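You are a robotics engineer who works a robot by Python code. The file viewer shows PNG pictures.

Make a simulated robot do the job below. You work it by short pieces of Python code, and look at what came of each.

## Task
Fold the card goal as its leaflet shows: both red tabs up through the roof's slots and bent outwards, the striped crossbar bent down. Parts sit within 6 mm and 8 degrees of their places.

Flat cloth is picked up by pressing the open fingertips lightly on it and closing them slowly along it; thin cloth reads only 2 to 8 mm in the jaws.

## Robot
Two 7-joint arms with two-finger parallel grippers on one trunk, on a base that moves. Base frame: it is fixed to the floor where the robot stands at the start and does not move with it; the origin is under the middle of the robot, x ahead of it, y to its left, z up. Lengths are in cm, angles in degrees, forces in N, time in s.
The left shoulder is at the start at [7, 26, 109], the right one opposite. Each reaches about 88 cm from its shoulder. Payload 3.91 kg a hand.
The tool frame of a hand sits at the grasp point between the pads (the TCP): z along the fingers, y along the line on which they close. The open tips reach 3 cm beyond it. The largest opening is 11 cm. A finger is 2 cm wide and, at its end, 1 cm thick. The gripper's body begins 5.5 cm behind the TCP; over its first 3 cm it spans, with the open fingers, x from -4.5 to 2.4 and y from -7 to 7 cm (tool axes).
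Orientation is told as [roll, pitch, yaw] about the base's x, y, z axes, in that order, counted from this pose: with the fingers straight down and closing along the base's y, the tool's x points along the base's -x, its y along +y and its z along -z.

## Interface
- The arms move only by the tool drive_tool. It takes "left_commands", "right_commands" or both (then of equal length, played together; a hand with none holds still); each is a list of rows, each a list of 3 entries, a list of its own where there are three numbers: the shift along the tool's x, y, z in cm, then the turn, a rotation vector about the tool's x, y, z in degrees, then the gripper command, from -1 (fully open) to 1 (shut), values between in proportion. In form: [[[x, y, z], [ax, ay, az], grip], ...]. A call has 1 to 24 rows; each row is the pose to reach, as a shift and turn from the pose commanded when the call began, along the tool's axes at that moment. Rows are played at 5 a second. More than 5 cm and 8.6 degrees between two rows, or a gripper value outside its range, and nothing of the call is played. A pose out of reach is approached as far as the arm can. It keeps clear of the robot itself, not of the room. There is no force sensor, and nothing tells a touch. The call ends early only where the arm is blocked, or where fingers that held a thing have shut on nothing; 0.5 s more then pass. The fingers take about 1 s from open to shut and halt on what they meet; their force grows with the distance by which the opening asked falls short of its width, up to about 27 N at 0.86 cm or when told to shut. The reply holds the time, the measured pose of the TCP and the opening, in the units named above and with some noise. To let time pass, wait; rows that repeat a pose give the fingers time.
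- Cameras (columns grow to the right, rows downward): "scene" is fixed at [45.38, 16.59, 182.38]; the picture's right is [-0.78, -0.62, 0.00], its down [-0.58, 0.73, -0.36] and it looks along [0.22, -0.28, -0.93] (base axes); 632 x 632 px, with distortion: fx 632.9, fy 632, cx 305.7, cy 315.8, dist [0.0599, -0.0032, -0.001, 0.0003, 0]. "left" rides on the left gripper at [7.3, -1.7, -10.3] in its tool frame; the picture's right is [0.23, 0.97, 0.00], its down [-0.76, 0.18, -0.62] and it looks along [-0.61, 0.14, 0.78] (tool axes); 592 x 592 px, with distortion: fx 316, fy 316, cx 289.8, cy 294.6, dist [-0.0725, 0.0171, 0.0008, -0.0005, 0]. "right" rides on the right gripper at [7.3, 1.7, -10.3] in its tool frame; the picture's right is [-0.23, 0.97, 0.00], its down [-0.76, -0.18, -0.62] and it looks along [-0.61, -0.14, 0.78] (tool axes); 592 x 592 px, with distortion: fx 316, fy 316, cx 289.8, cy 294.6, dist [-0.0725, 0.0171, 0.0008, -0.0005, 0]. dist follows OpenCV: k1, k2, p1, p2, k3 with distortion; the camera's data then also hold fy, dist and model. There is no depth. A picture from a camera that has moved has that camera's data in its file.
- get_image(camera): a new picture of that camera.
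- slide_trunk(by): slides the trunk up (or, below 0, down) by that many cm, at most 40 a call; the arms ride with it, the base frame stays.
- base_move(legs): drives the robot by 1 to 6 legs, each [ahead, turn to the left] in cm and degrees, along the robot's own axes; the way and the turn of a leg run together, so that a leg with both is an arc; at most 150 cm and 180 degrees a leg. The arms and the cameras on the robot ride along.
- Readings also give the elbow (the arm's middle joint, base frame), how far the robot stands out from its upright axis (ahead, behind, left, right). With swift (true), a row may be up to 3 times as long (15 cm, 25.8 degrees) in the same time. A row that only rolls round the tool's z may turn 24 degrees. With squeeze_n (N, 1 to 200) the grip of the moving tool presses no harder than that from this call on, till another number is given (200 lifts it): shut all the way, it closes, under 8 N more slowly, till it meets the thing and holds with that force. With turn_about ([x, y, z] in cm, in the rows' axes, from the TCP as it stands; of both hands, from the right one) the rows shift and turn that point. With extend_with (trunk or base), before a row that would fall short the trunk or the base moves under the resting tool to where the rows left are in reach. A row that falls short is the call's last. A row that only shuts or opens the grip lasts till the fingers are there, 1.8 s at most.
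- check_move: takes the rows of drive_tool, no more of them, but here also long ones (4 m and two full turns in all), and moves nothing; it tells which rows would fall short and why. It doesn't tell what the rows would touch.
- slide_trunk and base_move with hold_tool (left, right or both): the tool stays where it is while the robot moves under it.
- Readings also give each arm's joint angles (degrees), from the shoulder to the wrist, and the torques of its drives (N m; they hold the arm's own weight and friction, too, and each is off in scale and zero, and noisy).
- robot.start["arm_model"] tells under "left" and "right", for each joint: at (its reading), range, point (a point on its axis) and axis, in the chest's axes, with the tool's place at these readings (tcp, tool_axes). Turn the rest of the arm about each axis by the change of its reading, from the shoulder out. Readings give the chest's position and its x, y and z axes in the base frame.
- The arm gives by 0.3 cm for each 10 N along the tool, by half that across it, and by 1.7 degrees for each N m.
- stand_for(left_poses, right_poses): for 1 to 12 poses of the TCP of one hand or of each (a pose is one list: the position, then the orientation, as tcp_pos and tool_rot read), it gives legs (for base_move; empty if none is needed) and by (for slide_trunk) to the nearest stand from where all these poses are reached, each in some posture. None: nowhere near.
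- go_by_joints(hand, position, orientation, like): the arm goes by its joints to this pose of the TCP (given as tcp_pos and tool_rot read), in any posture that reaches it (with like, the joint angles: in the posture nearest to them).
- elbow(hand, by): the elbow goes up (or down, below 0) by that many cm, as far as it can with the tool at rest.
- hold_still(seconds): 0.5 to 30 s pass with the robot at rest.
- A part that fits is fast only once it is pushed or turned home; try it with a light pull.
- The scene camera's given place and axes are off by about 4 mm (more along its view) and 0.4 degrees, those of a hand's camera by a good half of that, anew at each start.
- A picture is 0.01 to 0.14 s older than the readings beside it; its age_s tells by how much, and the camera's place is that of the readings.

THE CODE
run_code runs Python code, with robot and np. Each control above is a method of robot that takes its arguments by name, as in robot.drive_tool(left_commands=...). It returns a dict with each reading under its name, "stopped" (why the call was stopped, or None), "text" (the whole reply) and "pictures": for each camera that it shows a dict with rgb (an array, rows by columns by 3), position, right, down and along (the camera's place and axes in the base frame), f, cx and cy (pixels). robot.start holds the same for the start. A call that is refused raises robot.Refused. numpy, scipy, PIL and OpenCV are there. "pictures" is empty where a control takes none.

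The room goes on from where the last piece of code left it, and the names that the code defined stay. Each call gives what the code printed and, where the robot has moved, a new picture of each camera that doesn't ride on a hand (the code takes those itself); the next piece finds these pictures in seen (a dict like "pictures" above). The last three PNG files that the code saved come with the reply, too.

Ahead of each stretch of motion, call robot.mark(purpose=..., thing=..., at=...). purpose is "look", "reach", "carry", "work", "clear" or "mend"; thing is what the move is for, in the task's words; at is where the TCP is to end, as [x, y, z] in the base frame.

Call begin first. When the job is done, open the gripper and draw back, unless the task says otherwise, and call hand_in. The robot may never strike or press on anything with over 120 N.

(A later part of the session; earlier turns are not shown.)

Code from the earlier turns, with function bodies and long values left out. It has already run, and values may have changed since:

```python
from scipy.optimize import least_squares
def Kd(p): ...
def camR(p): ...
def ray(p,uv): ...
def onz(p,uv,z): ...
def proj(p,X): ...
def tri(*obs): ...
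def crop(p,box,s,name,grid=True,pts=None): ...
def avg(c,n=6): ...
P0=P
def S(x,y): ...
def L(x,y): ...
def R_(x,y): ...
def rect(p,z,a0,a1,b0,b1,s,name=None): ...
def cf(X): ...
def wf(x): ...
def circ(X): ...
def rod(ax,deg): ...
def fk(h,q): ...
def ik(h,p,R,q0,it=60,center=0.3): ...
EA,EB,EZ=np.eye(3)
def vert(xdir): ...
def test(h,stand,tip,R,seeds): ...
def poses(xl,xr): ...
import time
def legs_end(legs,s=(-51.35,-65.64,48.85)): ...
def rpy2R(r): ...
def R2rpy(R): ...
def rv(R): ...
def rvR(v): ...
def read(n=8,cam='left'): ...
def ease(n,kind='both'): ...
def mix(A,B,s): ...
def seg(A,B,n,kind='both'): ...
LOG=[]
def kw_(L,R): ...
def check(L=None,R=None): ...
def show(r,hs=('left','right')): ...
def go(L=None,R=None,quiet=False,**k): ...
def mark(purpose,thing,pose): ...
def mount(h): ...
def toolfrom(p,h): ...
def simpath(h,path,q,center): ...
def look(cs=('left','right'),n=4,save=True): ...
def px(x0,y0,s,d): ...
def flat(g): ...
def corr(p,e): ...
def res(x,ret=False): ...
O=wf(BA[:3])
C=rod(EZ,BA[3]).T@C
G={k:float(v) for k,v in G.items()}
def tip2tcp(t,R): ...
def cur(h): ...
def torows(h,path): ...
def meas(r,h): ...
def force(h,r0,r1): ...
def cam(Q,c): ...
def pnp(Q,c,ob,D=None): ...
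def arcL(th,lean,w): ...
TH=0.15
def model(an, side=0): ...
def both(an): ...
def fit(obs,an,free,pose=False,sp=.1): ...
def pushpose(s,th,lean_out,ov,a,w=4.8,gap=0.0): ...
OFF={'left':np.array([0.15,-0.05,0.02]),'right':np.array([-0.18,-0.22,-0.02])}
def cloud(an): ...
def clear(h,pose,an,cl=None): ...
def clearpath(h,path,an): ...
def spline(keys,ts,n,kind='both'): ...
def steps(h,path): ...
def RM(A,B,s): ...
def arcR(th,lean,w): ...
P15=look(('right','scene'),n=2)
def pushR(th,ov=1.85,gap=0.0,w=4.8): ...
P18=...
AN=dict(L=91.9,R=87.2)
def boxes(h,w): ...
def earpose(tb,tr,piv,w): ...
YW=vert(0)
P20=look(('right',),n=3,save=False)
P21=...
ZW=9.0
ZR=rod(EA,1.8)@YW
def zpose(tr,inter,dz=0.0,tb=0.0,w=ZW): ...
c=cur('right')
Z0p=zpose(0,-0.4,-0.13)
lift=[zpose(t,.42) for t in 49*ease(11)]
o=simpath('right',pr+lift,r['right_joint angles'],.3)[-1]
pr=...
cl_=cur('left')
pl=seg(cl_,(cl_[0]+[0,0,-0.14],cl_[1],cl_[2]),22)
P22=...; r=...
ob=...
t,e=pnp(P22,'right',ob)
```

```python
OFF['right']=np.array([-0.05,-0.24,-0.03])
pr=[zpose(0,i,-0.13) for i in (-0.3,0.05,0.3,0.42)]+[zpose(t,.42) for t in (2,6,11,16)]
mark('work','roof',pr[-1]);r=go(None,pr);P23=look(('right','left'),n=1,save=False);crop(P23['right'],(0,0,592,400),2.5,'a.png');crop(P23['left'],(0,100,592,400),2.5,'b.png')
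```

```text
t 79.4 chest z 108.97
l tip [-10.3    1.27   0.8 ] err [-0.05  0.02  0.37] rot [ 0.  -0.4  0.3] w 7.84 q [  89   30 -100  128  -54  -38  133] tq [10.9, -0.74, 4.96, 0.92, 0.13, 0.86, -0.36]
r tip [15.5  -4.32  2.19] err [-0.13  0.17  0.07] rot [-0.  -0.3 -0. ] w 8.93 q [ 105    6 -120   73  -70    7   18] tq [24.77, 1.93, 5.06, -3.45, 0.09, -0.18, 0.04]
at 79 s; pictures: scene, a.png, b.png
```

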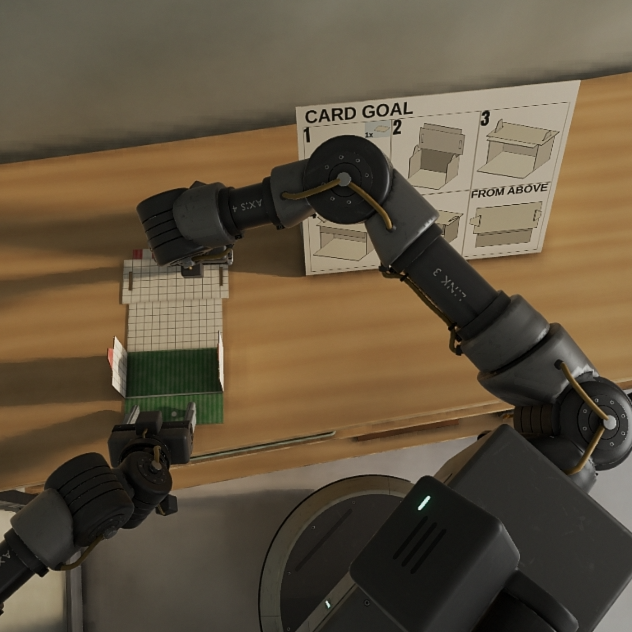

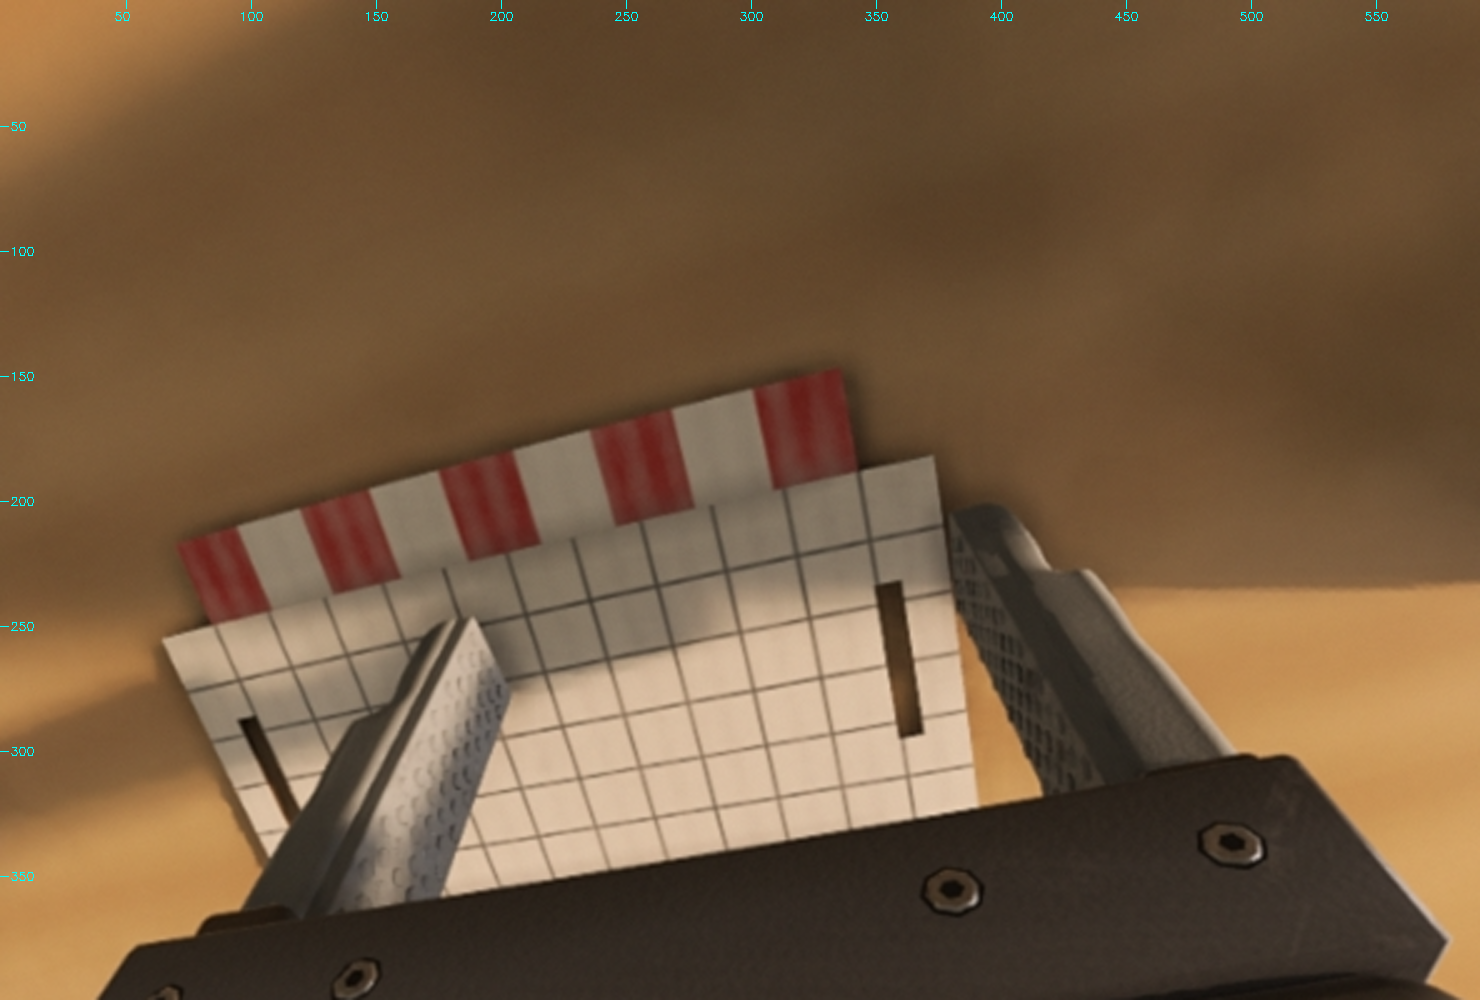

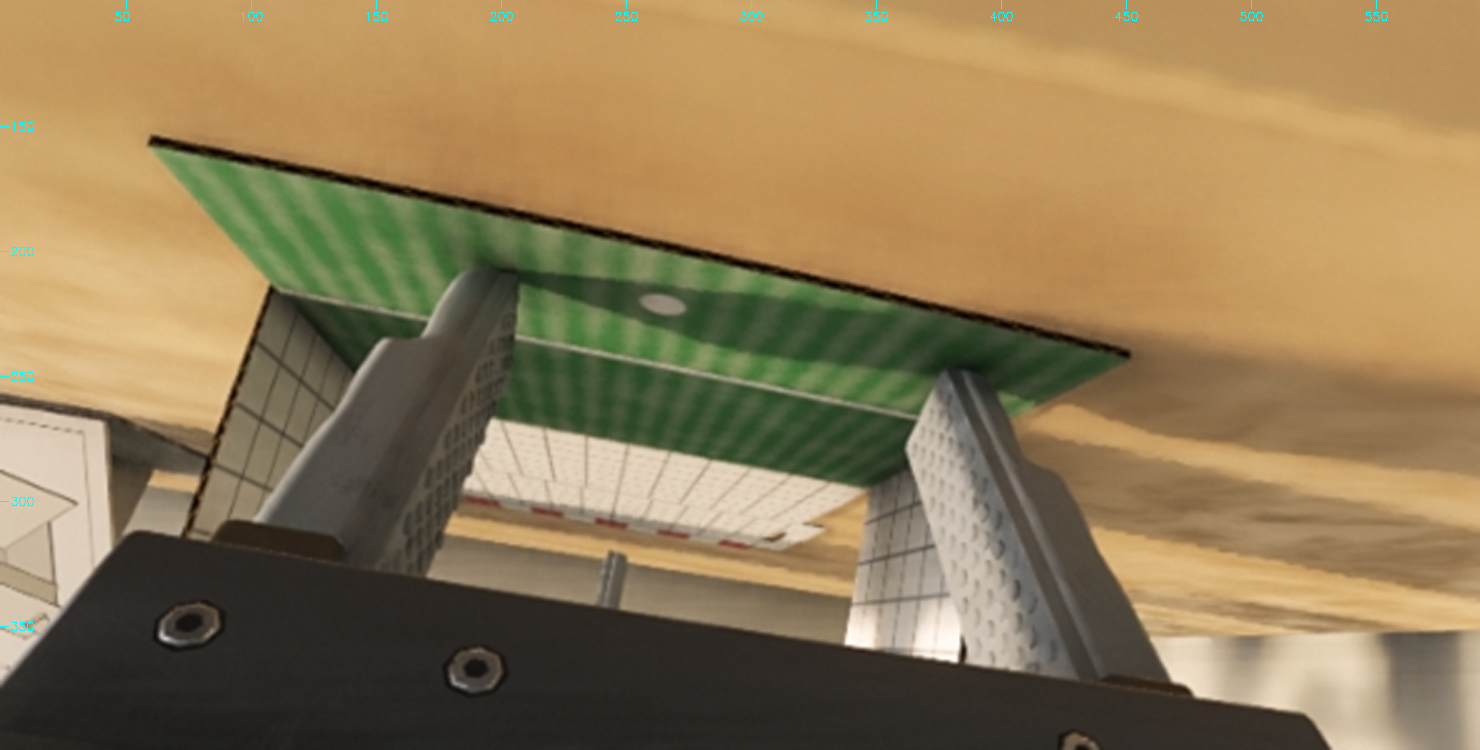

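```python
OFF['left']=np.array([0.22,-0.13,0.02]);OFF['right']=np.array([-0.03,-0.22,-0.03])
P0t=np.array([0,7.96,-0.15])
def tilt(h,pose,rho):
    t,R,w=pose;M=rod(EA,-rho);return (P0t+M@(np.array(t,float)-P0t)+OFF[h],M@R,w)
def clr(h,pose,an,cl=None): return clear(h,(np.array(pose[0])+OFF[h],pose[1],pose[2]),an,cl)
HL2=rod(EB,-52)@vert(180)
LP=(np.array([-5.7,-8.0,1.5]),HL2,0.0)
def RO(lam,bk): return rod(EA,lam)@rod(EB,bk)@YW
def under(tb,r_=5.5,bk=0,dep=2.0):
    R=RO(56,bk);Pc=rod(EB,-tb)@np.array([r_,-8.02,-0.15]);return (Pc+R@np.array([1,1,dep-0.2]),R,0.0)
def corner(p,lam,bk): R=RO(lam,bk);return (np.array(p,float)+R@np.array([1,-0.8,-0.2]),R,0.0)
def onroof(tr,u,b=-4.0,lam=14,bk=8,gap=0.0):
    p=np.array([0,b,G['B']-TH/2])+rod(EB,-90-tr)@np.array([u,0,-TH/2-gap]);return corner(p,lam,bk)
RHO=14
keys=[under(-4),under(15),under(35,bk=3),under(55,bk=9),corner((1.55,-7.3,4.6),56,14),corner((.75,-7.0,7.6),54,14),corner((.4,-6.3,10.2),44,13),corner((-.45,-5,12.2),26,10),onroof(28,4.4),onroof(41,4.7)]
push=spline(keys,[0,1,2,3,4.2,5.4,6.8,8.6,10,10.9],34,'lin')
def contact(p):
    lo=None
    for tb in np.arange(90,-8,-0.5):
        c=[x for x in clr('right',p,None,{k:v for k,v in cloud(dict(L=90,R=90,B=tb,roof=-5)).items() if k in('B','roof','bar')})]
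        if c[0][0]<=0.075: return tb,c[:3]
for p in push[1:22:2]: print(p[0].round(1),contact(p),[x for x in clr('right',p,dict(L=90,R=90,B=-90)) if x[1] in('R','tR')][0])
for p in push[21:]:
    q=p[0]-p[1]@np.array([1,-0.8,-0.2]);tr=max(0,np.degrees(np.arctan2(-q[0]+.1,q[2]-8.8)))
    print(p[0].round(1),round(tr),[x for x in clr('right',p,dict(L=90,R=90,B=90,roof=tr)) if x[2][:3]!='tip'][:3])
c=cur('left');Lg=tilt('left',(LP[0],HL2,3.0),0)
pl=spline([c,((-10.6,0.5,2.0),RM(c,Lg,.1),7.5),((-10.3,-6.5,3.6),RM(c,Lg,.7),3.5),((-9.0,-8.13,3.4),RM(c,Lg,.95),3.0),Lg],[0,.7,2.3,3,4.2],16,'lin')
clearpath('left',pl,AN)
c=cur('right');K1=tilt('right',keys[0],RHO);K0=(K1[0]+[0,-3.2,.5],K1[1],0.0);print(K1[0],K0[0])
pr=spline([c,((11.5,-7.8,3.6),RM(c,K0,.5),3),K0],[0,1,2],16)
clearpath('right',pr,AN);print(steps('left',pl),steps('right',pr))
check(pl,pr)
check([Lg]+[tilt('left',LP,RHO)]*len(keys),[K0]+[tilt('right',k,RHO) for k in keys])
for o in simpath('right',pr+[tilt('right',k,RHO) for k in keys],r['right_joint angles'],.15)[15::2]: print(o[0].round(),o[2][3:6].round().tolist())
print(simpath('left',pl+[tilt('left',LP,RHO)],r['left_joint angles'],.15)[-1][0].round())
```

```text
[ 6.4 -7.1 -1.2] (np.float64(18.0), [(0.07, 'B', 'fin-'), (0.85, 'B', 'tip-'), (1.0, 'roof', 'fin-')]) (5.11, 'R', 'body')
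[ 6.2 -7.1 -0.1] (np.float64(29.0), [(0.05, 'B', 'fin-'), (0.75, 'roof', 'fin-'), (0.79, 'B', 'tip-')]) (5.0, 'R', 'body')
[ 5.6 -7.   1.1] (np.float64(40.5), [(0.05, 'B', 'fin-'), (0.7, 'B', 'tip-'), (0.86, 'roof', 'fin-')]) (4.72, 'R', 'tip+')
[ 4.7 -7.   1.9] (np.float64(51.5), [(0.04, 'B', 'fin-'), (0.61, 'B', 'tip-'), (1.12, 'roof', 'fin-')]) (3.8, 'R', 'tip+')
[ 3.7 -7.   2.9] (np.float64(62.5), [(0.05, 'B', 'fin-'), (0.45, 'B', 'tip-'), (0.89, 'B', 'tip+')]) (2.85, 'R', 'tip+')
[ 2.9 -6.9  4.4] (np.float64(72.0), [(0.07, 'B', 'fin-'), (0.18, 'B', 'tip-'), (0.24, 'roof', 'fin-')]) (2.08, 'R', 'tip+')
[ 2.3 -6.8  6. ] (np.float64(79.5), [(0.06, 'B', 'tip-'), (0.19, 'B', 'tip+'), (0.21, 'roof', 'fin-')]) (1.55, 'R', 'tip+')
[ 1.9 -6.6  7.6] (np.float64(84.0), [(0.01, 'B', 'tip-'), (0.07, 'roof', 'tip-'), (0.08, 'B', 'tip+')]) (1.18, 'R', 'tip+')
[ 1.7 -6.3  9. ] (np.float64(87.0), [(0.07, 'roof', 'tip-'), (0.15, 'roof', 'tip+'), (0.17, 'B', 'tip+')]) (1.02, 'R', 'tip+')
[ 1.5 -6.  10.2] (np.float64(88.5), [(0.05, 'roof', 'tip-'), (0.14, 'roof', 'tip+'), (0.32, 'roof', 'fin-')]) (1.55, 'R', 'tip+')
[ 1.3 -5.5 11.1] (np.float64(89.5), [(-0.02, 'roof', 'tip-'), (0.03, 'roof', 'tip+'), (0.24, 'roof', 'fin-')]) (2.37, 'R', 'tip+')
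[ 1.3 -5.5 11.1] 0 [(0.82, 'roof', 'fin+'), (0.82, 'roof', 'fin-'), (1.45, 'bar', 'body')]
[ 1.2 -5.3 11.5] 0 [(0.67, 'roof', 'fin+'), (0.67, 'roof', 'fin-'), (1.32, 'bar', 'body')]
[ 1.1 -5.  11.8] 1 [(0.58, 'roof', 'fin+'), (0.6, 'roof', 'fin-'), (1.18, 'bar', 'fin-')]
[ 0.9 -4.8 12.2] 4 [(0.64, 'roof', 'fin+'), (0.7, 'roof', 'fin-'), (1.31, 'bar', 'fin-')]
[ 0.7 -4.5 12.4] 7 [(0.7, 'roof', 'fin+'), (0.8, 'roof', 'fin-'), (1.42, 'bar', 'fin-')]
[ 0.5 -4.2 12.6] 10 [(0.78, 'roof', 'fin+'), (0.92, 'roof', 'fin-'), (1.56, 'bar', 'fin-')]
[ 0.2 -3.9 12.7] 14 [(0.9, 'roof', 'fin+'), (1.06, 'roof', 'fin-'), (1.75, 'bar', 'fin-')]
[-0.1 -3.6 12.8] 18 [(1.05, 'roof', 'fin+'), (1.23, 'roof', 'fin-'), (1.95, 'bar', 'fin-')]
[-0.5 -3.4 12.9] 23 [(1.21, 'roof', 'fin+'), (1.39, 'roof', 'fin-'), (2.12, 'bar', 'fin-')]
[-0.9 -3.2 13. ] 27 [(1.35, 'roof', 'fin+'), (1.55, 'roof', 'fin-'), (2.25, 'bar', 'fin-')]
[-1.3 -3.2 12.9] 32 [(1.48, 'roof', 'fin+'), (1.7, 'roof', 'fin-'), (2.39, 'bar', 'fin-')]
[-1.6 -3.2 12.8] 36 [(1.6, 'roof', 'fin+'), (1.86, 'roof', 'fin-'), (2.57, 'bar', 'fin-')]
[-2.  -3.2 12.7] 41 [(1.72, 'roof', 'fin+'), (2.01, 'roof', 'fin-'), (2.75, 'bar', 'fin+')]
left [(2.51, 'L', 'tip+'), (2.91, 'L', 'tip+'), (3.37, 'L', 'tip+'), (3.85, 'R', 'tip-'), (3.16, 'R', 'tip-'), (2.46, 'R', 'tip-'), (1.97, 'R', 'tip-'), (1.84, 'R', 'tip-'), (1.75, 'R', 'tip-'), (1.58, 'R', 'tip-'), (1.49, 'R', 'tip-'), (1.36, 'R', 'tip-'), (1.34, 'R', 'tip-'), (1.33, 'R', 'tip-'), (1.32, 'R', 'fin-'), (1.32, 'R', 'fin-')]
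[ 6.446 -7.397  1.307] [  6.446 -10.597   1.807]
right [(1.72, 'roof', 'tip+'), (1.86, 'roof', 'tip+'), (2.0, 'roof', 'tip+'), (2.14, 'roof', 'tip+'), (2.27, 'roof', 'tip+'), (2.38, 'roof', 'tip+'), (2.47, 'roof', 'tip+'), (2.53, 'roof', 'tip+'), (2.55, 'roof', 'tip+'), (2.52, 'roof', 'tip+'), (2.48, 'roof', 'tip+'), (2.42, 'roof', 'tip+'), (2.33, 'roof', 'tip+'), (2.27, 'roof', 'tip+'), (2.34, 'roof', 'tip+'), (2.47, 'roof', 'tip+')]
(np.float64(1.4), np.float64(1.4)) (np.float64(3.4), np.float64(0.9))
every row is in reach
every row is in reach
[  93.   45. -106.  121.  -37.  -22.   18.] [[17.0, -51.0, 30.0], [9.0, -29.0, 24.0], [6.0, -25.0, 18.0]]
[  93.   40. -103.  116.  -40.  -20.   20.] [[17.0, -47.0, 30.0], [9.0, -26.0, 25.0], [6.0, -22.0, 19.0]]
[  95.   40. -100.  114.  -40.   -8.   20.] [[17.0, -47.0, 31.0], [10.0, -25.0, 28.0], [7.0, -21.0, 22.0]]
[101.  36. -97. 111. -44.   2.  26.] [[16.0, -45.0, 35.0], [9.0, -23.0, 34.0], [7.0, -18.0, 28.0]]
[ 116.   11. -107.   84.  -64.   30.   31.] [[8.0, -32.0, 45.0], [2.0, -9.0, 43.0], [4.0, -6.0, 36.0]]
[ 121.   -4. -119.   71.  -66.   46.   30.] [[0.0, -26.0, 47.0], [-3.0, -3.0, 43.0], [1.0, -0.0, 37.0]]
[  91.   24. -103.  129.  -34.  -44.  137.]
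at 79 s; pictures: scene
```

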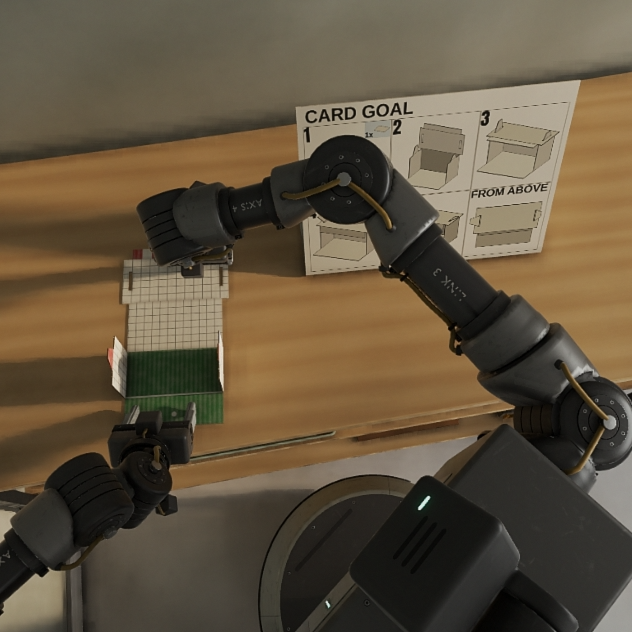

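```python
Xc,e=tri((cam(P15,'right'),(1037/2-.5,390/2-.5)),(cam(P18,'right'),(1326/2.5-.5,780/2.5-.5)),(cam(P0,'scene'),(305.7,274.8)));print(cf(Xc),e)
o1,v1=ray(cam(P15,'right'),(1037/2-.5,390/2-.5));_,v2=ray(cam(P15,'right'),(591,488/2-.5));n=np.cross(v1,v2)
o,v=ray(cam(P0,'scene'),(296,106.8));print(cf(o+v*((o1-o)@n)/(v@n)))
lc=cf(Xc);lt_=cf(onz(cam(P0,'scene'),(296,106.8),105));lr=cf(onz(cam(P0,'scene'),(540.6,251.8),Xc[2]));print(lt_,lr,np.linalg.norm(lt_-lc),np.linalg.norm(lr-lc))
u,v=[x.reshape(-1,1) for x in np.meshgrid(np.linspace(0,1,60),np.linspace(0,1,60))];LEAF={'leaf':lc+u*(lr-lc)+v*(lt_-lc)}
keys=[under(-5,bk=-12,dep=1.75),under(13,bk=-8,dep=1.8),under(33,bk=-1,dep=1.85),under(52,bk=7,dep=1.9),corner((1.55,-7.3,4.4),56,14),corner((.75,-7.0,7.6),54,15),corner((.4,-6.3,10.2),44,13),corner((-.45,-5,12.2),27,10),onroof(28,4.4,lam=17),onroof(41,4.7,lam=17)]
c=cur('right');K1=tilt('right',keys[0],RHO);K0=(K1[0]+[-.4,-2.6,.3],K1[1],0.0);print(K1[0],K0[0])
pr=spline([c,((10.5,-7.0,3.4),RM(c,K0,.5),3),K0],[0,1,2],16)
print([clr('right',p,None,LEAF)[0] for p in pr[5::2]+[tilt('right',k,RHO) for k in keys]])
clearpath('right',pr,AN);print(steps('right',pr))
```

```text
[ 12.447 -22.687   0.572] [0.06, 0.1, 0.04]
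[ 28.425 -21.95   25.133]
[ 28.65  -21.957  24.855] [ 14.873 -64.362   0.572] 29.20174469828215 41.746343582126904
[ 6.736 -7.749  1.58 ] [  6.336 -10.349   1.88 ]
[(9.1, 'leaf', 'cam'), (7.41, 'leaf', 'cam'), (5.9, 'leaf', 'cam'), (4.7, 'leaf', 'cam'), (3.95, 'leaf', 'cam'), (3.64, 'leaf', 'cam'), (4.02, 'leaf', 'cam'), (4.52, 'leaf', 'cam'), (4.98, 'leaf', 'cam'), (5.2, 'leaf', 'cam'), (6.95, 'leaf', 'cam'), (9.61, 'leaf', 'cam'), (13.74, 'leaf', 'cam'), (19.63, 'leaf', 'cam'), (23.27, 'leaf', 'cam'), (23.67, 'leaf', 'cam')]
right [(1.68, 'roof', 'tip+'), (1.76, 'roof', 'tip+'), (1.83, 'roof', 'tip+'), (1.92, 'roof', 'tip+'), (2.01, 'roof', 'tip+'), (2.09, 'roof', 'tip+'), (2.14, 'roof', 'tip+'), (2.17, 'roof', 'tip+'), (2.15, 'roof', 'tip+'), (2.16, 'roof', 'tip+'), (2.19, 'roof', 'tip+'), (2.21, 'roof', 'tip+'), (2.23, 'roof', 'tip+'), (2.3, 'roof', 'tip+'), (2.45, 'roof', 'tip+'), (2.5, 'B', 'tip-')]
(np.float64(3.1), np.float64(0.9))
at 79 s; pictures: none, as the robot has not moved
```

```python
mark('mend','right side wall and back wall',pl[-1]);r=go(pl,pr);print(cf(r['right_elbow']));P24=look(('right','left','scene'),n=2,save=False);crop(P24['right'],(0,0,592,400),2.5,'a.png');crop(P24['left'],(0,100,592,400),2.5,'b.png');crop(P24['scene'],(90,230,270,440),5,'c.png')
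```

```text
t 83.4 chest z 108.94
l tip [-5.72 -8.12  1.54] err [-0.24  0.01  0.02] rot [-0.   0.1  0.2] w 3.03 q [  84   16 -100  128  -53  -58  141] tq [14.03, -0.75, 8.53, 2.03, 0.88, -0.37, -0.35]
r tip [  6.23 -10.22   2.03] err [-0.1   0.13  0.15] rot [-0.2 -0.2 -0.3] w 3.16 q [  97   37 -111  126  -45  -40   33] tq [18.35, 0.59, 6.84, -0.57, 1.28, -0.54, 0.14]
[ 16.891 -45.594  31.605]
at 85 s; pictures: scene, a.png, b.png, c.png
```

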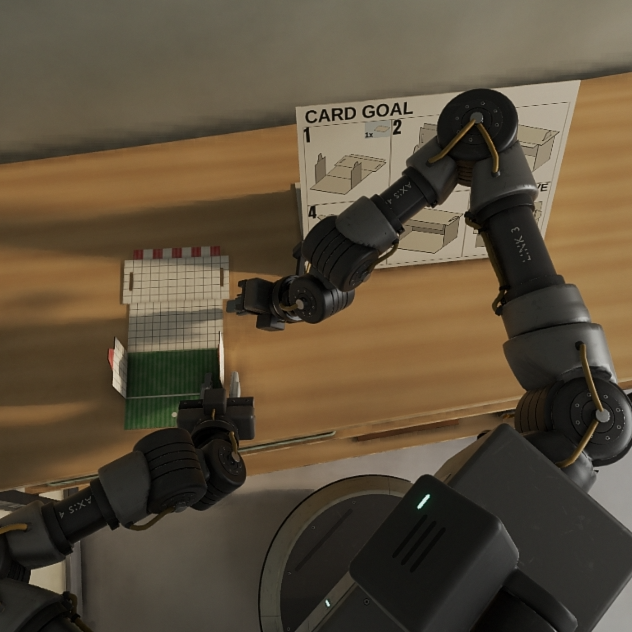

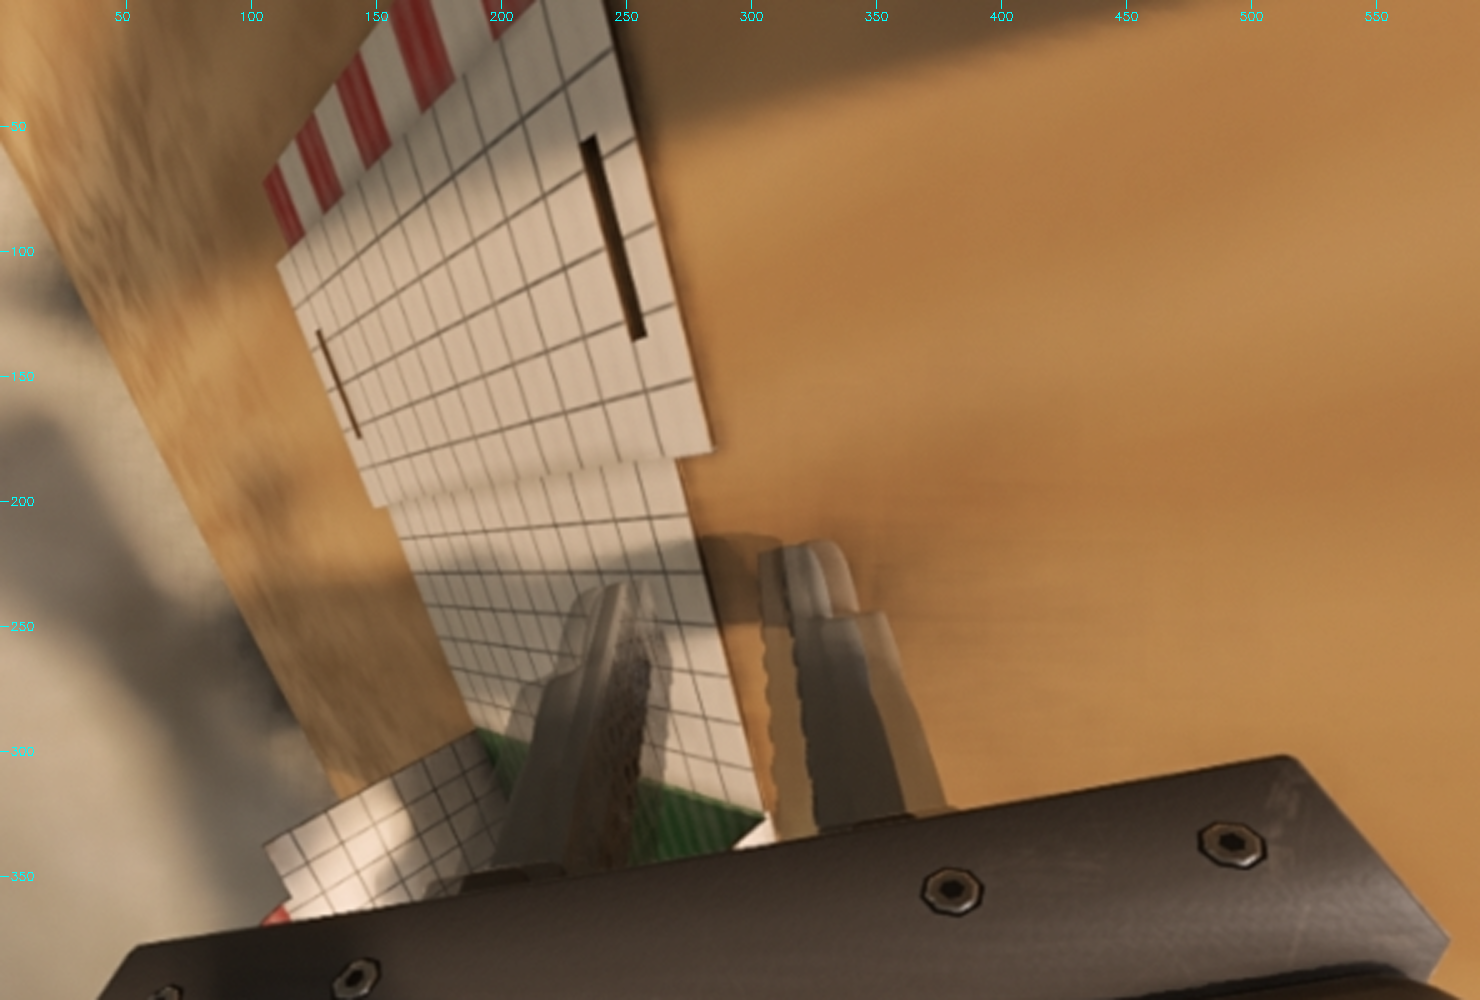

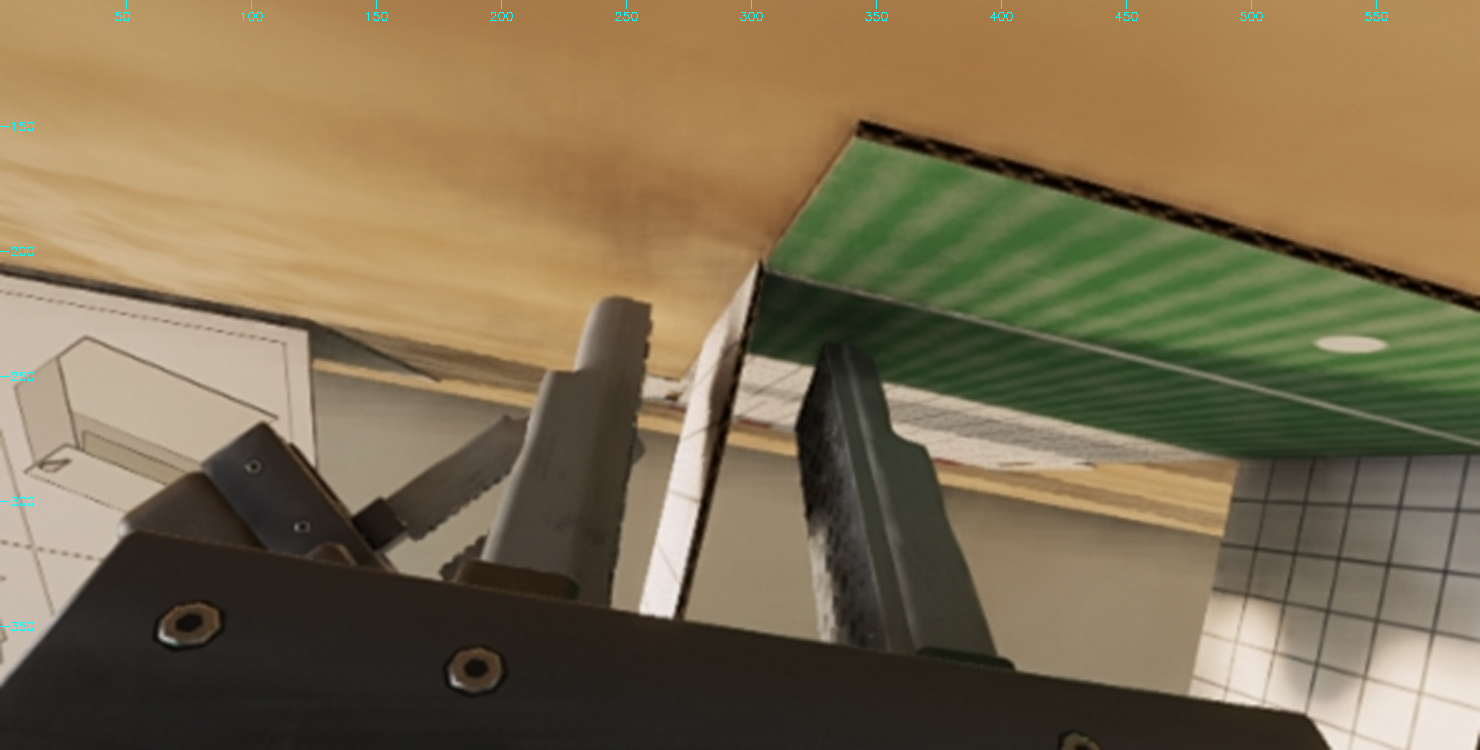

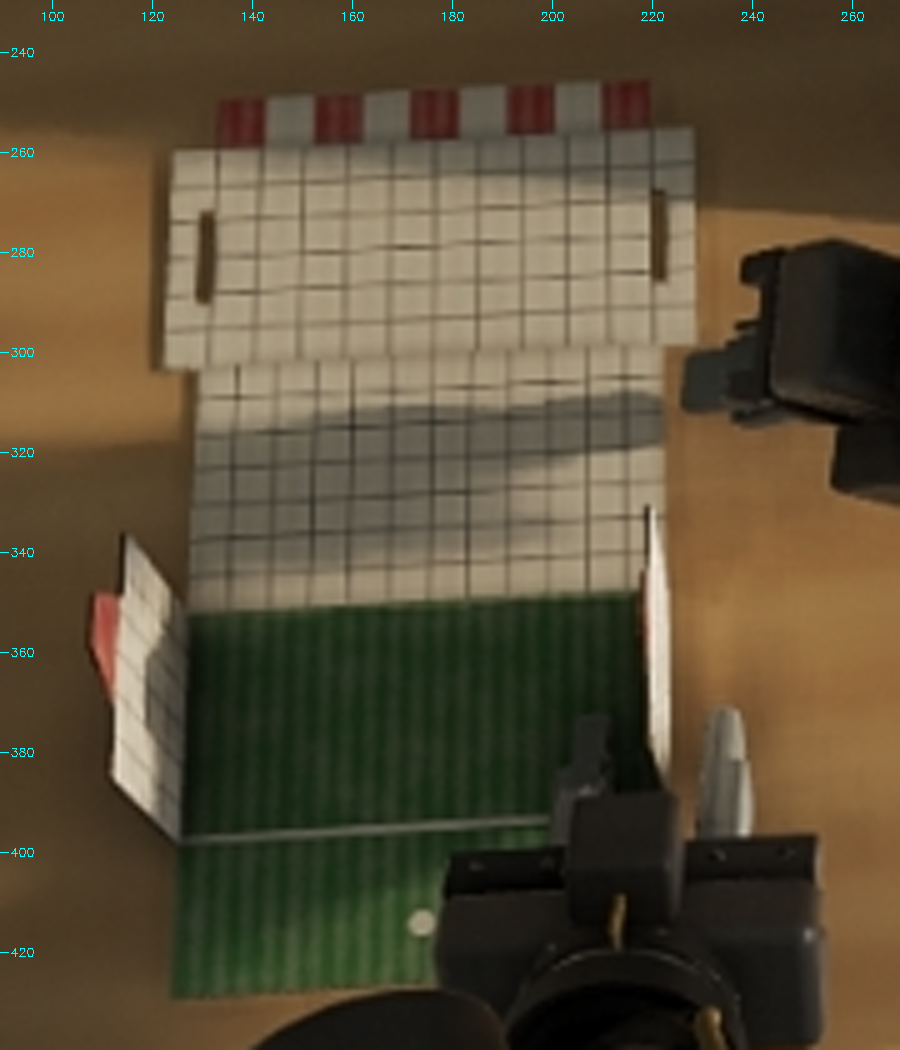

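```python
fit([(P24,'scene',px(90,230,5,dict(LWf=(112,774),LWb=(126,535),LTf=(113,704),LTb=(119,597),lineL=(180,843),BL=(189,613),FL=(171,997),dot=(422,923),roofLn=(163,367),roofLf=(173,151),roofRf=(693,128),roofRn=(697,344),RWb=(649,506))))],AN,['L','R'],pose=True)
fit([(P24,'left',px(0,100,2.5,dict(FR=(857,138),dot=(1351,345),BL=(1239,460),lineR=(763,266))))],AN,[],pose=True)
mark('mend','right side wall',Lg);r=go([tilt('left',LP,0)],squeeze_n=15)
pl=[tilt('left',LP,x) for x in RHO*ease(7)]
mark('mend','card goal',pl[-1]);r=go(pl)
P25=look(('scene','right','left'),n=1,save=False);P25=look(('scene','right','left'),n=2,save=False);crop(P25['right'],(0,0,592,400),2.5,'a.png');crop(P25['left'],(0,100,592,400),2.5,'b.png');crop(P25['scene'],(70,230,270,440),5,'c.png')
```

```text
{'L': (91.7, 0.3), 'R': (86.2, 0.5)} pose [-0.03 -0.08  0.47] rms 0.59 cam shift [array([ 0., -0.,  0.])]
{} pose [ 0.14 -0.12  0.66] rms 0.73 cam shift [array([ 0.  ,  0.  , -0.15])]
t 86.5 chest z 108.95
l tip [-5.72 -8.12  1.49] err [-0.24  0.01 -0.03] rot [-0.   0.2  0.3] w 0.14 q [  84   16 -100  128  -54  -58  141] tq [13.79, -1.06, 7.47, 1.19, 0.81, -0.25, -0.12]
r tip [  6.36 -10.32   1.96] err [0.02 0.03 0.08] rot [-0.2 -0.2 -0.3] w 0.0 q [  97   37 -111  126  -45  -40   33] tq [19.08, 0.72, 7.21, -0.7, 1.14, -0.5, 0.13]
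t 88.3 chest z 108.94
l tip [-5.57 -7.2   5.34] err [-0.09  0.06  0.01] rot [-0.1  0.1 -0.1] w 0.14 q [ 83  25 -92 129 -44 -44 136] tq [14.34, -1.05, 8.56, 1.61, 1.48, -0.12, -0.2]
r tip [  6.37 -10.32   1.94] err [0.04 0.03 0.06] rot [-0.2 -0.2 -0.3] w 0.0 q [  97   37 -111  126  -45  -40   33] tq [19.3, 0.02, 6.79, -0.26, 1.1, -0.46, 0.12]
at 88 s; pictures: scene, a.png, b.png, c.png
```

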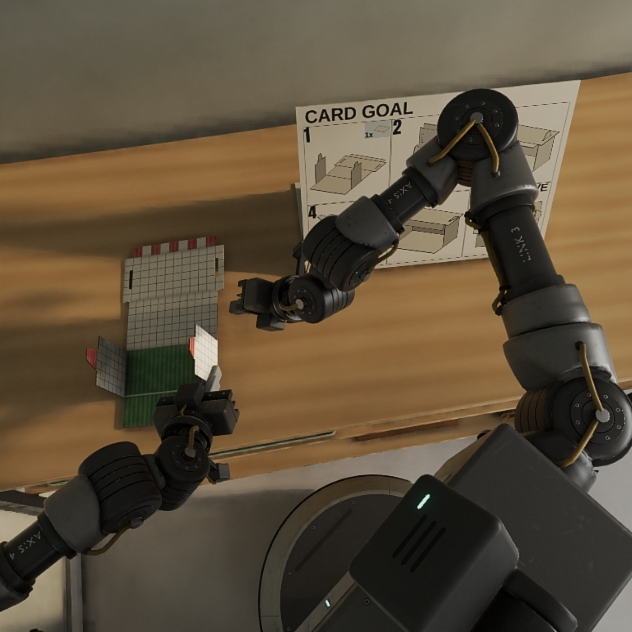

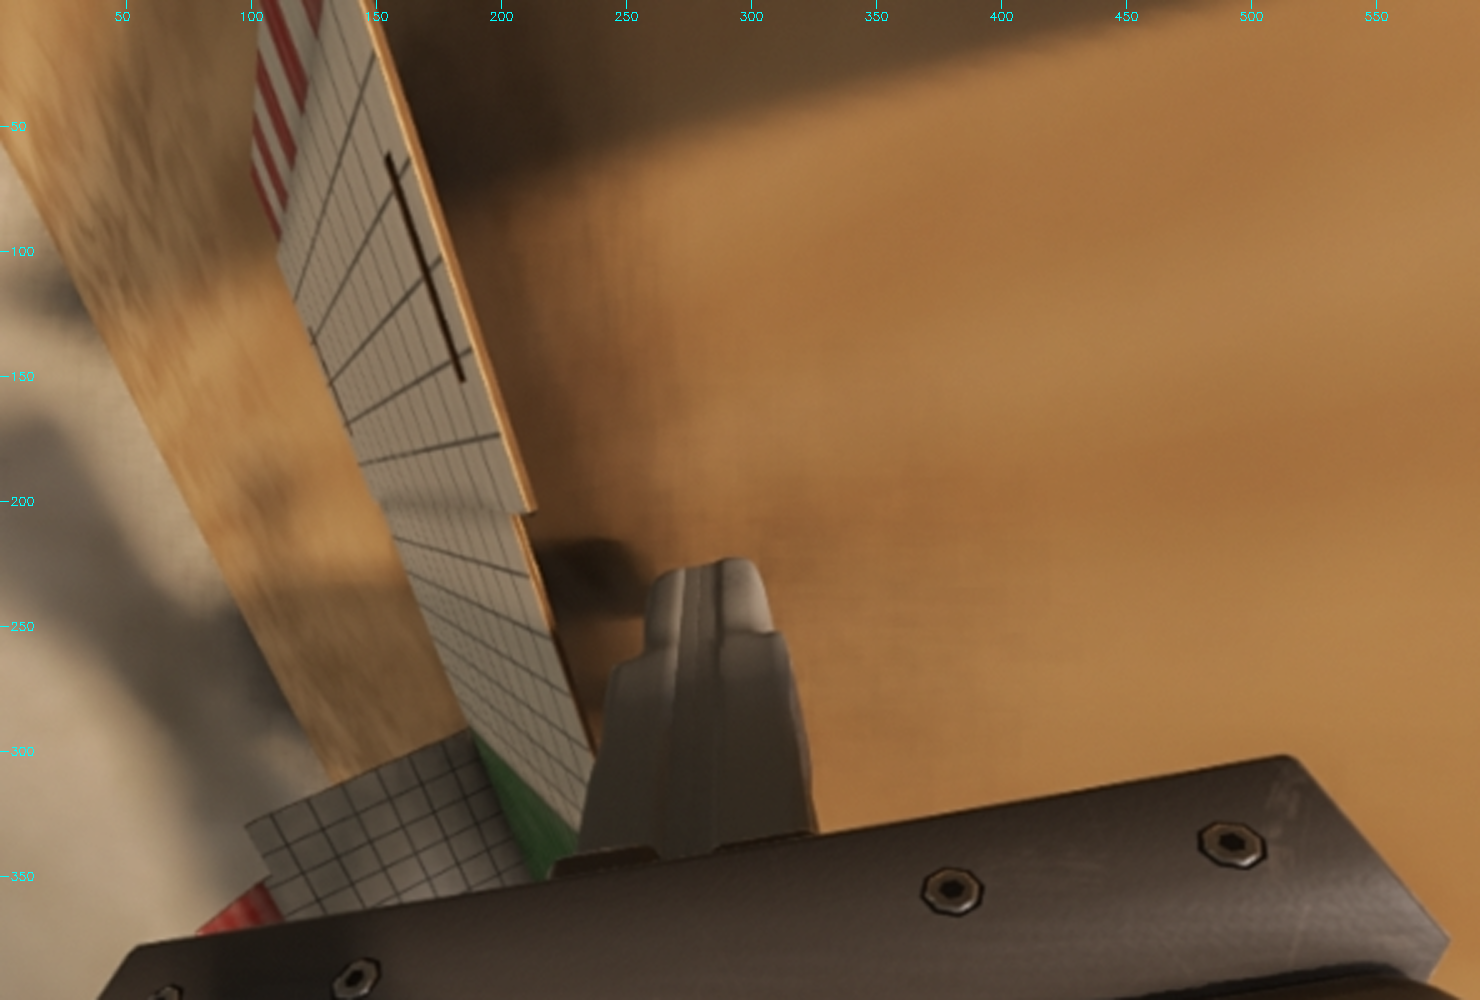

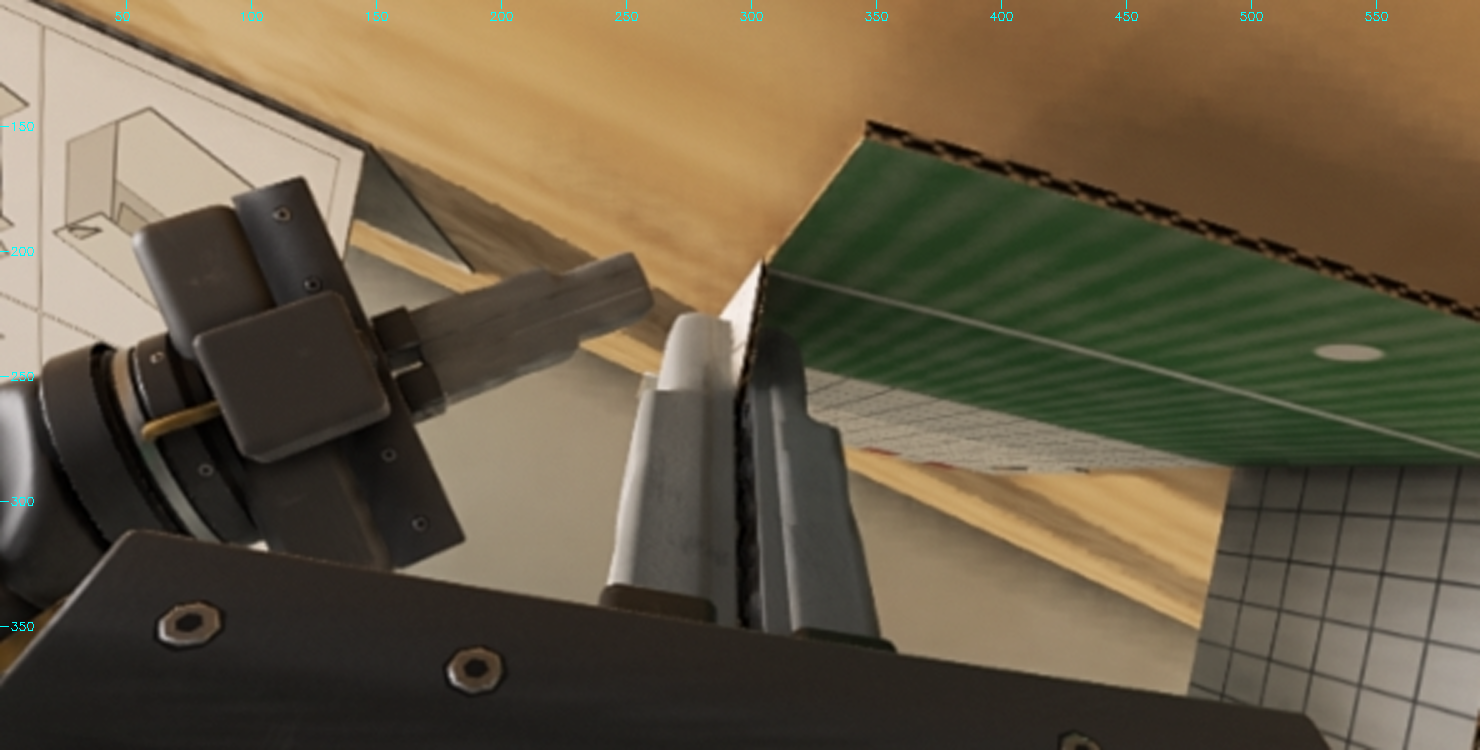

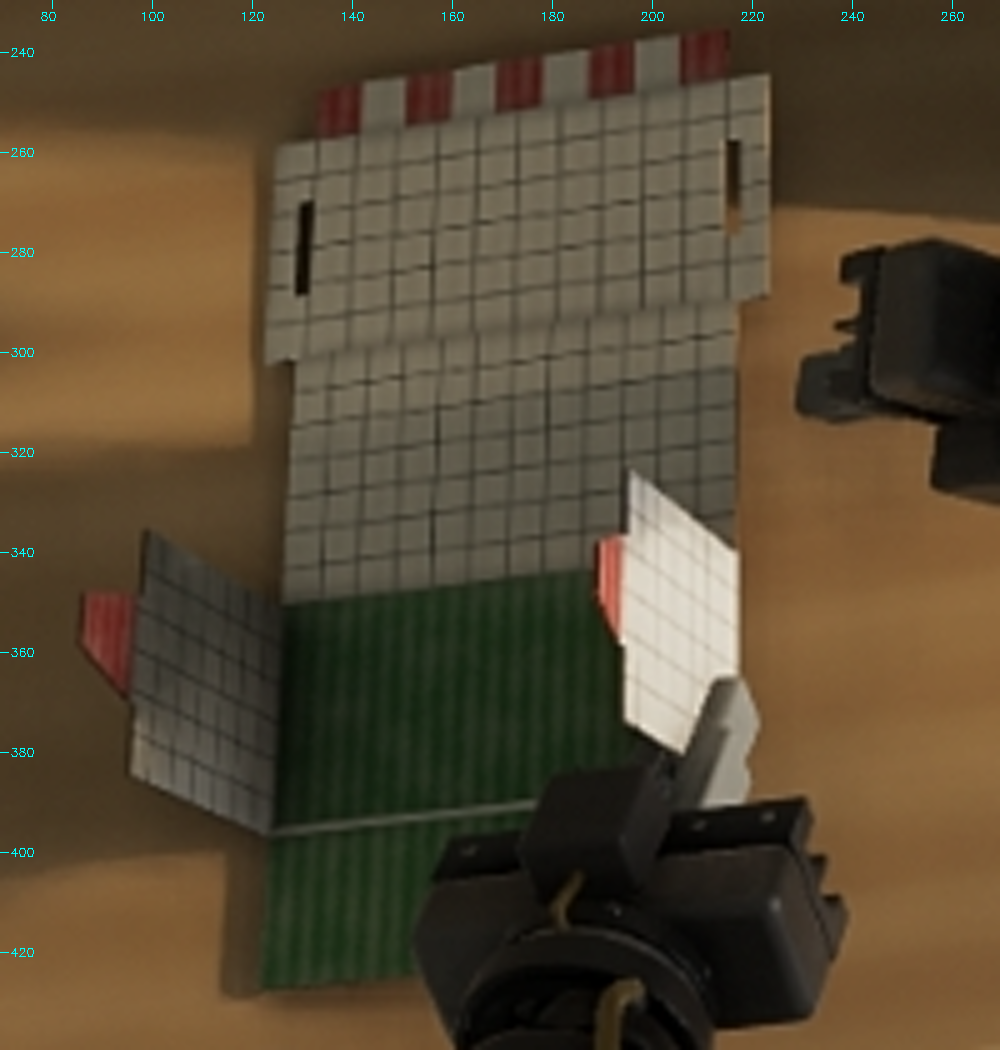

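```python
def fit6(obs,an,free,rho=14,sp=.1):
    n=len(free)
    def TT(q): return rod(EZ,q[5])@rod(EB,q[4])@rod(EA,-q[3])
    def rs(x):
        D=both(dict(an,**dict(zip(free,x[:n]))));o=[];q=x[n:n+6];M=TT(q)
        for i,(Q,c,ob) in enumerate(obs):
            e=x[n+6+6*i:n+12+6*i]
            o+=[(proj(corr(cam(Q,c),e),[wf(P0t+M@(D[k]-P0t)+q[:3]) for k in ob])-np.array(list(ob.values()))).ravel()/(.6 if c!='scene' else .3),e[:3]/(sp if c!='scene' else .03),e[3:]/(.12 if c!='scene' else .01)]
        return np.concatenate(o+[(q-[0,0,0,rho,0,0])/3])
    f=least_squares(rs,np.r_[[an.get(k,0) for k in free],0,0,0,rho,0,0,np.zeros(6*len(obs))],loss='soft_l1',f_scale=2)
    s=np.sqrt(np.diag(np.linalg.inv(f.jac.T@f.jac)))
    print({k:(round(float(f.x[i]),1),round(float(s[i]),1)) for i,k in enumerate(free)},'pose',f.x[n:n+6].round(2),'rms',np.sqrt((f.fun**2).mean()).round(2),'cam shift',[(C@camR(o[0][o[1]]).T@f.x[n+6+6*i:n+9+6*i]).round(2) for i,o in enumerate(obs)])
    q=f.x[n:n+6];f.M=TT(q);f.t=q[:3];f.an=dict(an,**dict(zip(free,f.x[:n])));return f
oS=(P25,'scene',px(70,230,5,{'LWf':(130,771),'LWb':(147,530),'LTf':(128,700),'LTb':(136,594),'LTtf':(80,640),'LTtb':(84,591),'lineL':(270,836),'BL':(282,606),'FL':(260,991),'roofLn':(265,363),'roofLf':(277,144),'roofRf':(767,73),'roofRn':(765,295),'barLf':(319,89),'barRf':(727,29),"RWb'":(631,469),"RWf'":(624,718),"RTtf'":(599,593),"RTtb'":(600,538),"RWb0'":(738,552)}))
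oR=(P25,'right',px(0,0,2.5,dict(roofRn=(527,512),backR=(511,515),BL=(468,727),LWb=(245,825),LTb=(261,882),roofLf=(277,256),barLf=(249,170))))
oL=(P25,'left',px(0,100,2.5,dict(FR=(865,137),dot=(1348,353),BL=(1231,468),lineR=(768,266))))
f=fit6([oS,oR,oL],dict(L=90,R=90),['L','R','B','roof']);fit6([oS,oL],dict(L=90,R=90),['L','R']);
```

```text
{'L': (90.3, 0.2), 'R': (90.8, 0.3), 'B': (0.5, 0.5), 'roof': (-0.5, 0.7)} pose [ 0.13  0.    0.3  13.23  0.06 -0.16] rms 0.98 cam shift [array([ 0.01, -0.  ,  0.01]), array([0.07, 0.07, 0.01]), array([-0.25, -0.07, -0.15])]
{'L': (90.3, 0.2), 'R': (90.7, 0.3)} pose [ 0.15  0.02  0.32 13.23 -0.01 -0.14] rms 0.97 cam shift [array([0.01, 0.  , 0.01]), array([-0.24, -0.06, -0.14])]
at 88 s; pictures: none, as the robot has not moved
```

```python
OFF['right']=np.array([0.07,-0.14,-0.03]);RHO=14.2
tk=[tilt('right',k,RHO) for k in keys];c=cur('right')
pr=spline([c,(tk[0][0]+[-.1,-.9,-.05],tk[0][1],0.),tk[0]]+tk[1:7],[0,1.2,2,3,4,5,6.1,7.2,8.6],23,'lin')
print(steps('right',pr));txt=robot.check_move(**kw_(None,pr)[0])['text'];print(txt)
def look3(n=2):
    time.sleep(.3);Q=look(('scene','right','left'),n=n,save=False);crop(Q['right'],(0,0,592,400),2.5,'a.png');crop(Q['left'],(0,100,592,400),2.5,'b.png');crop(Q['scene'],(70,280,270,440),6,'c.png');return Q
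if txt.startswith('every'):
    mark('work','back wall',pr[-1]);r=go(None,pr);P26=look3()
```

```text
(np.float64(3.7), np.float64(1.2))
every row is in reach
t 93.3 chest z 108.96
l tip [-5.7  -7.22  5.32] err [-0.22  0.04 -0.02] rot [-0.1 -0.1 -0.2] w 0.14 q [ 83  25 -92 129 -44 -45 136] tq [14.66, 0.04, 9.13, 1.99, 1.69, -0.14, -0.29]
r tip [ 1.4  -2.55 13.71] err [-0.09  0.21 -0.02] rot [-0.1  0.1  0. ] w 0.0 q [ 110   27 -103  102  -50   13   32] tq [22.31, 0.52, 8.33, -2.82, 1.34, 0.06, 0.18]
at 93 s; pictures: scene, a.png, b.png, c.png
```

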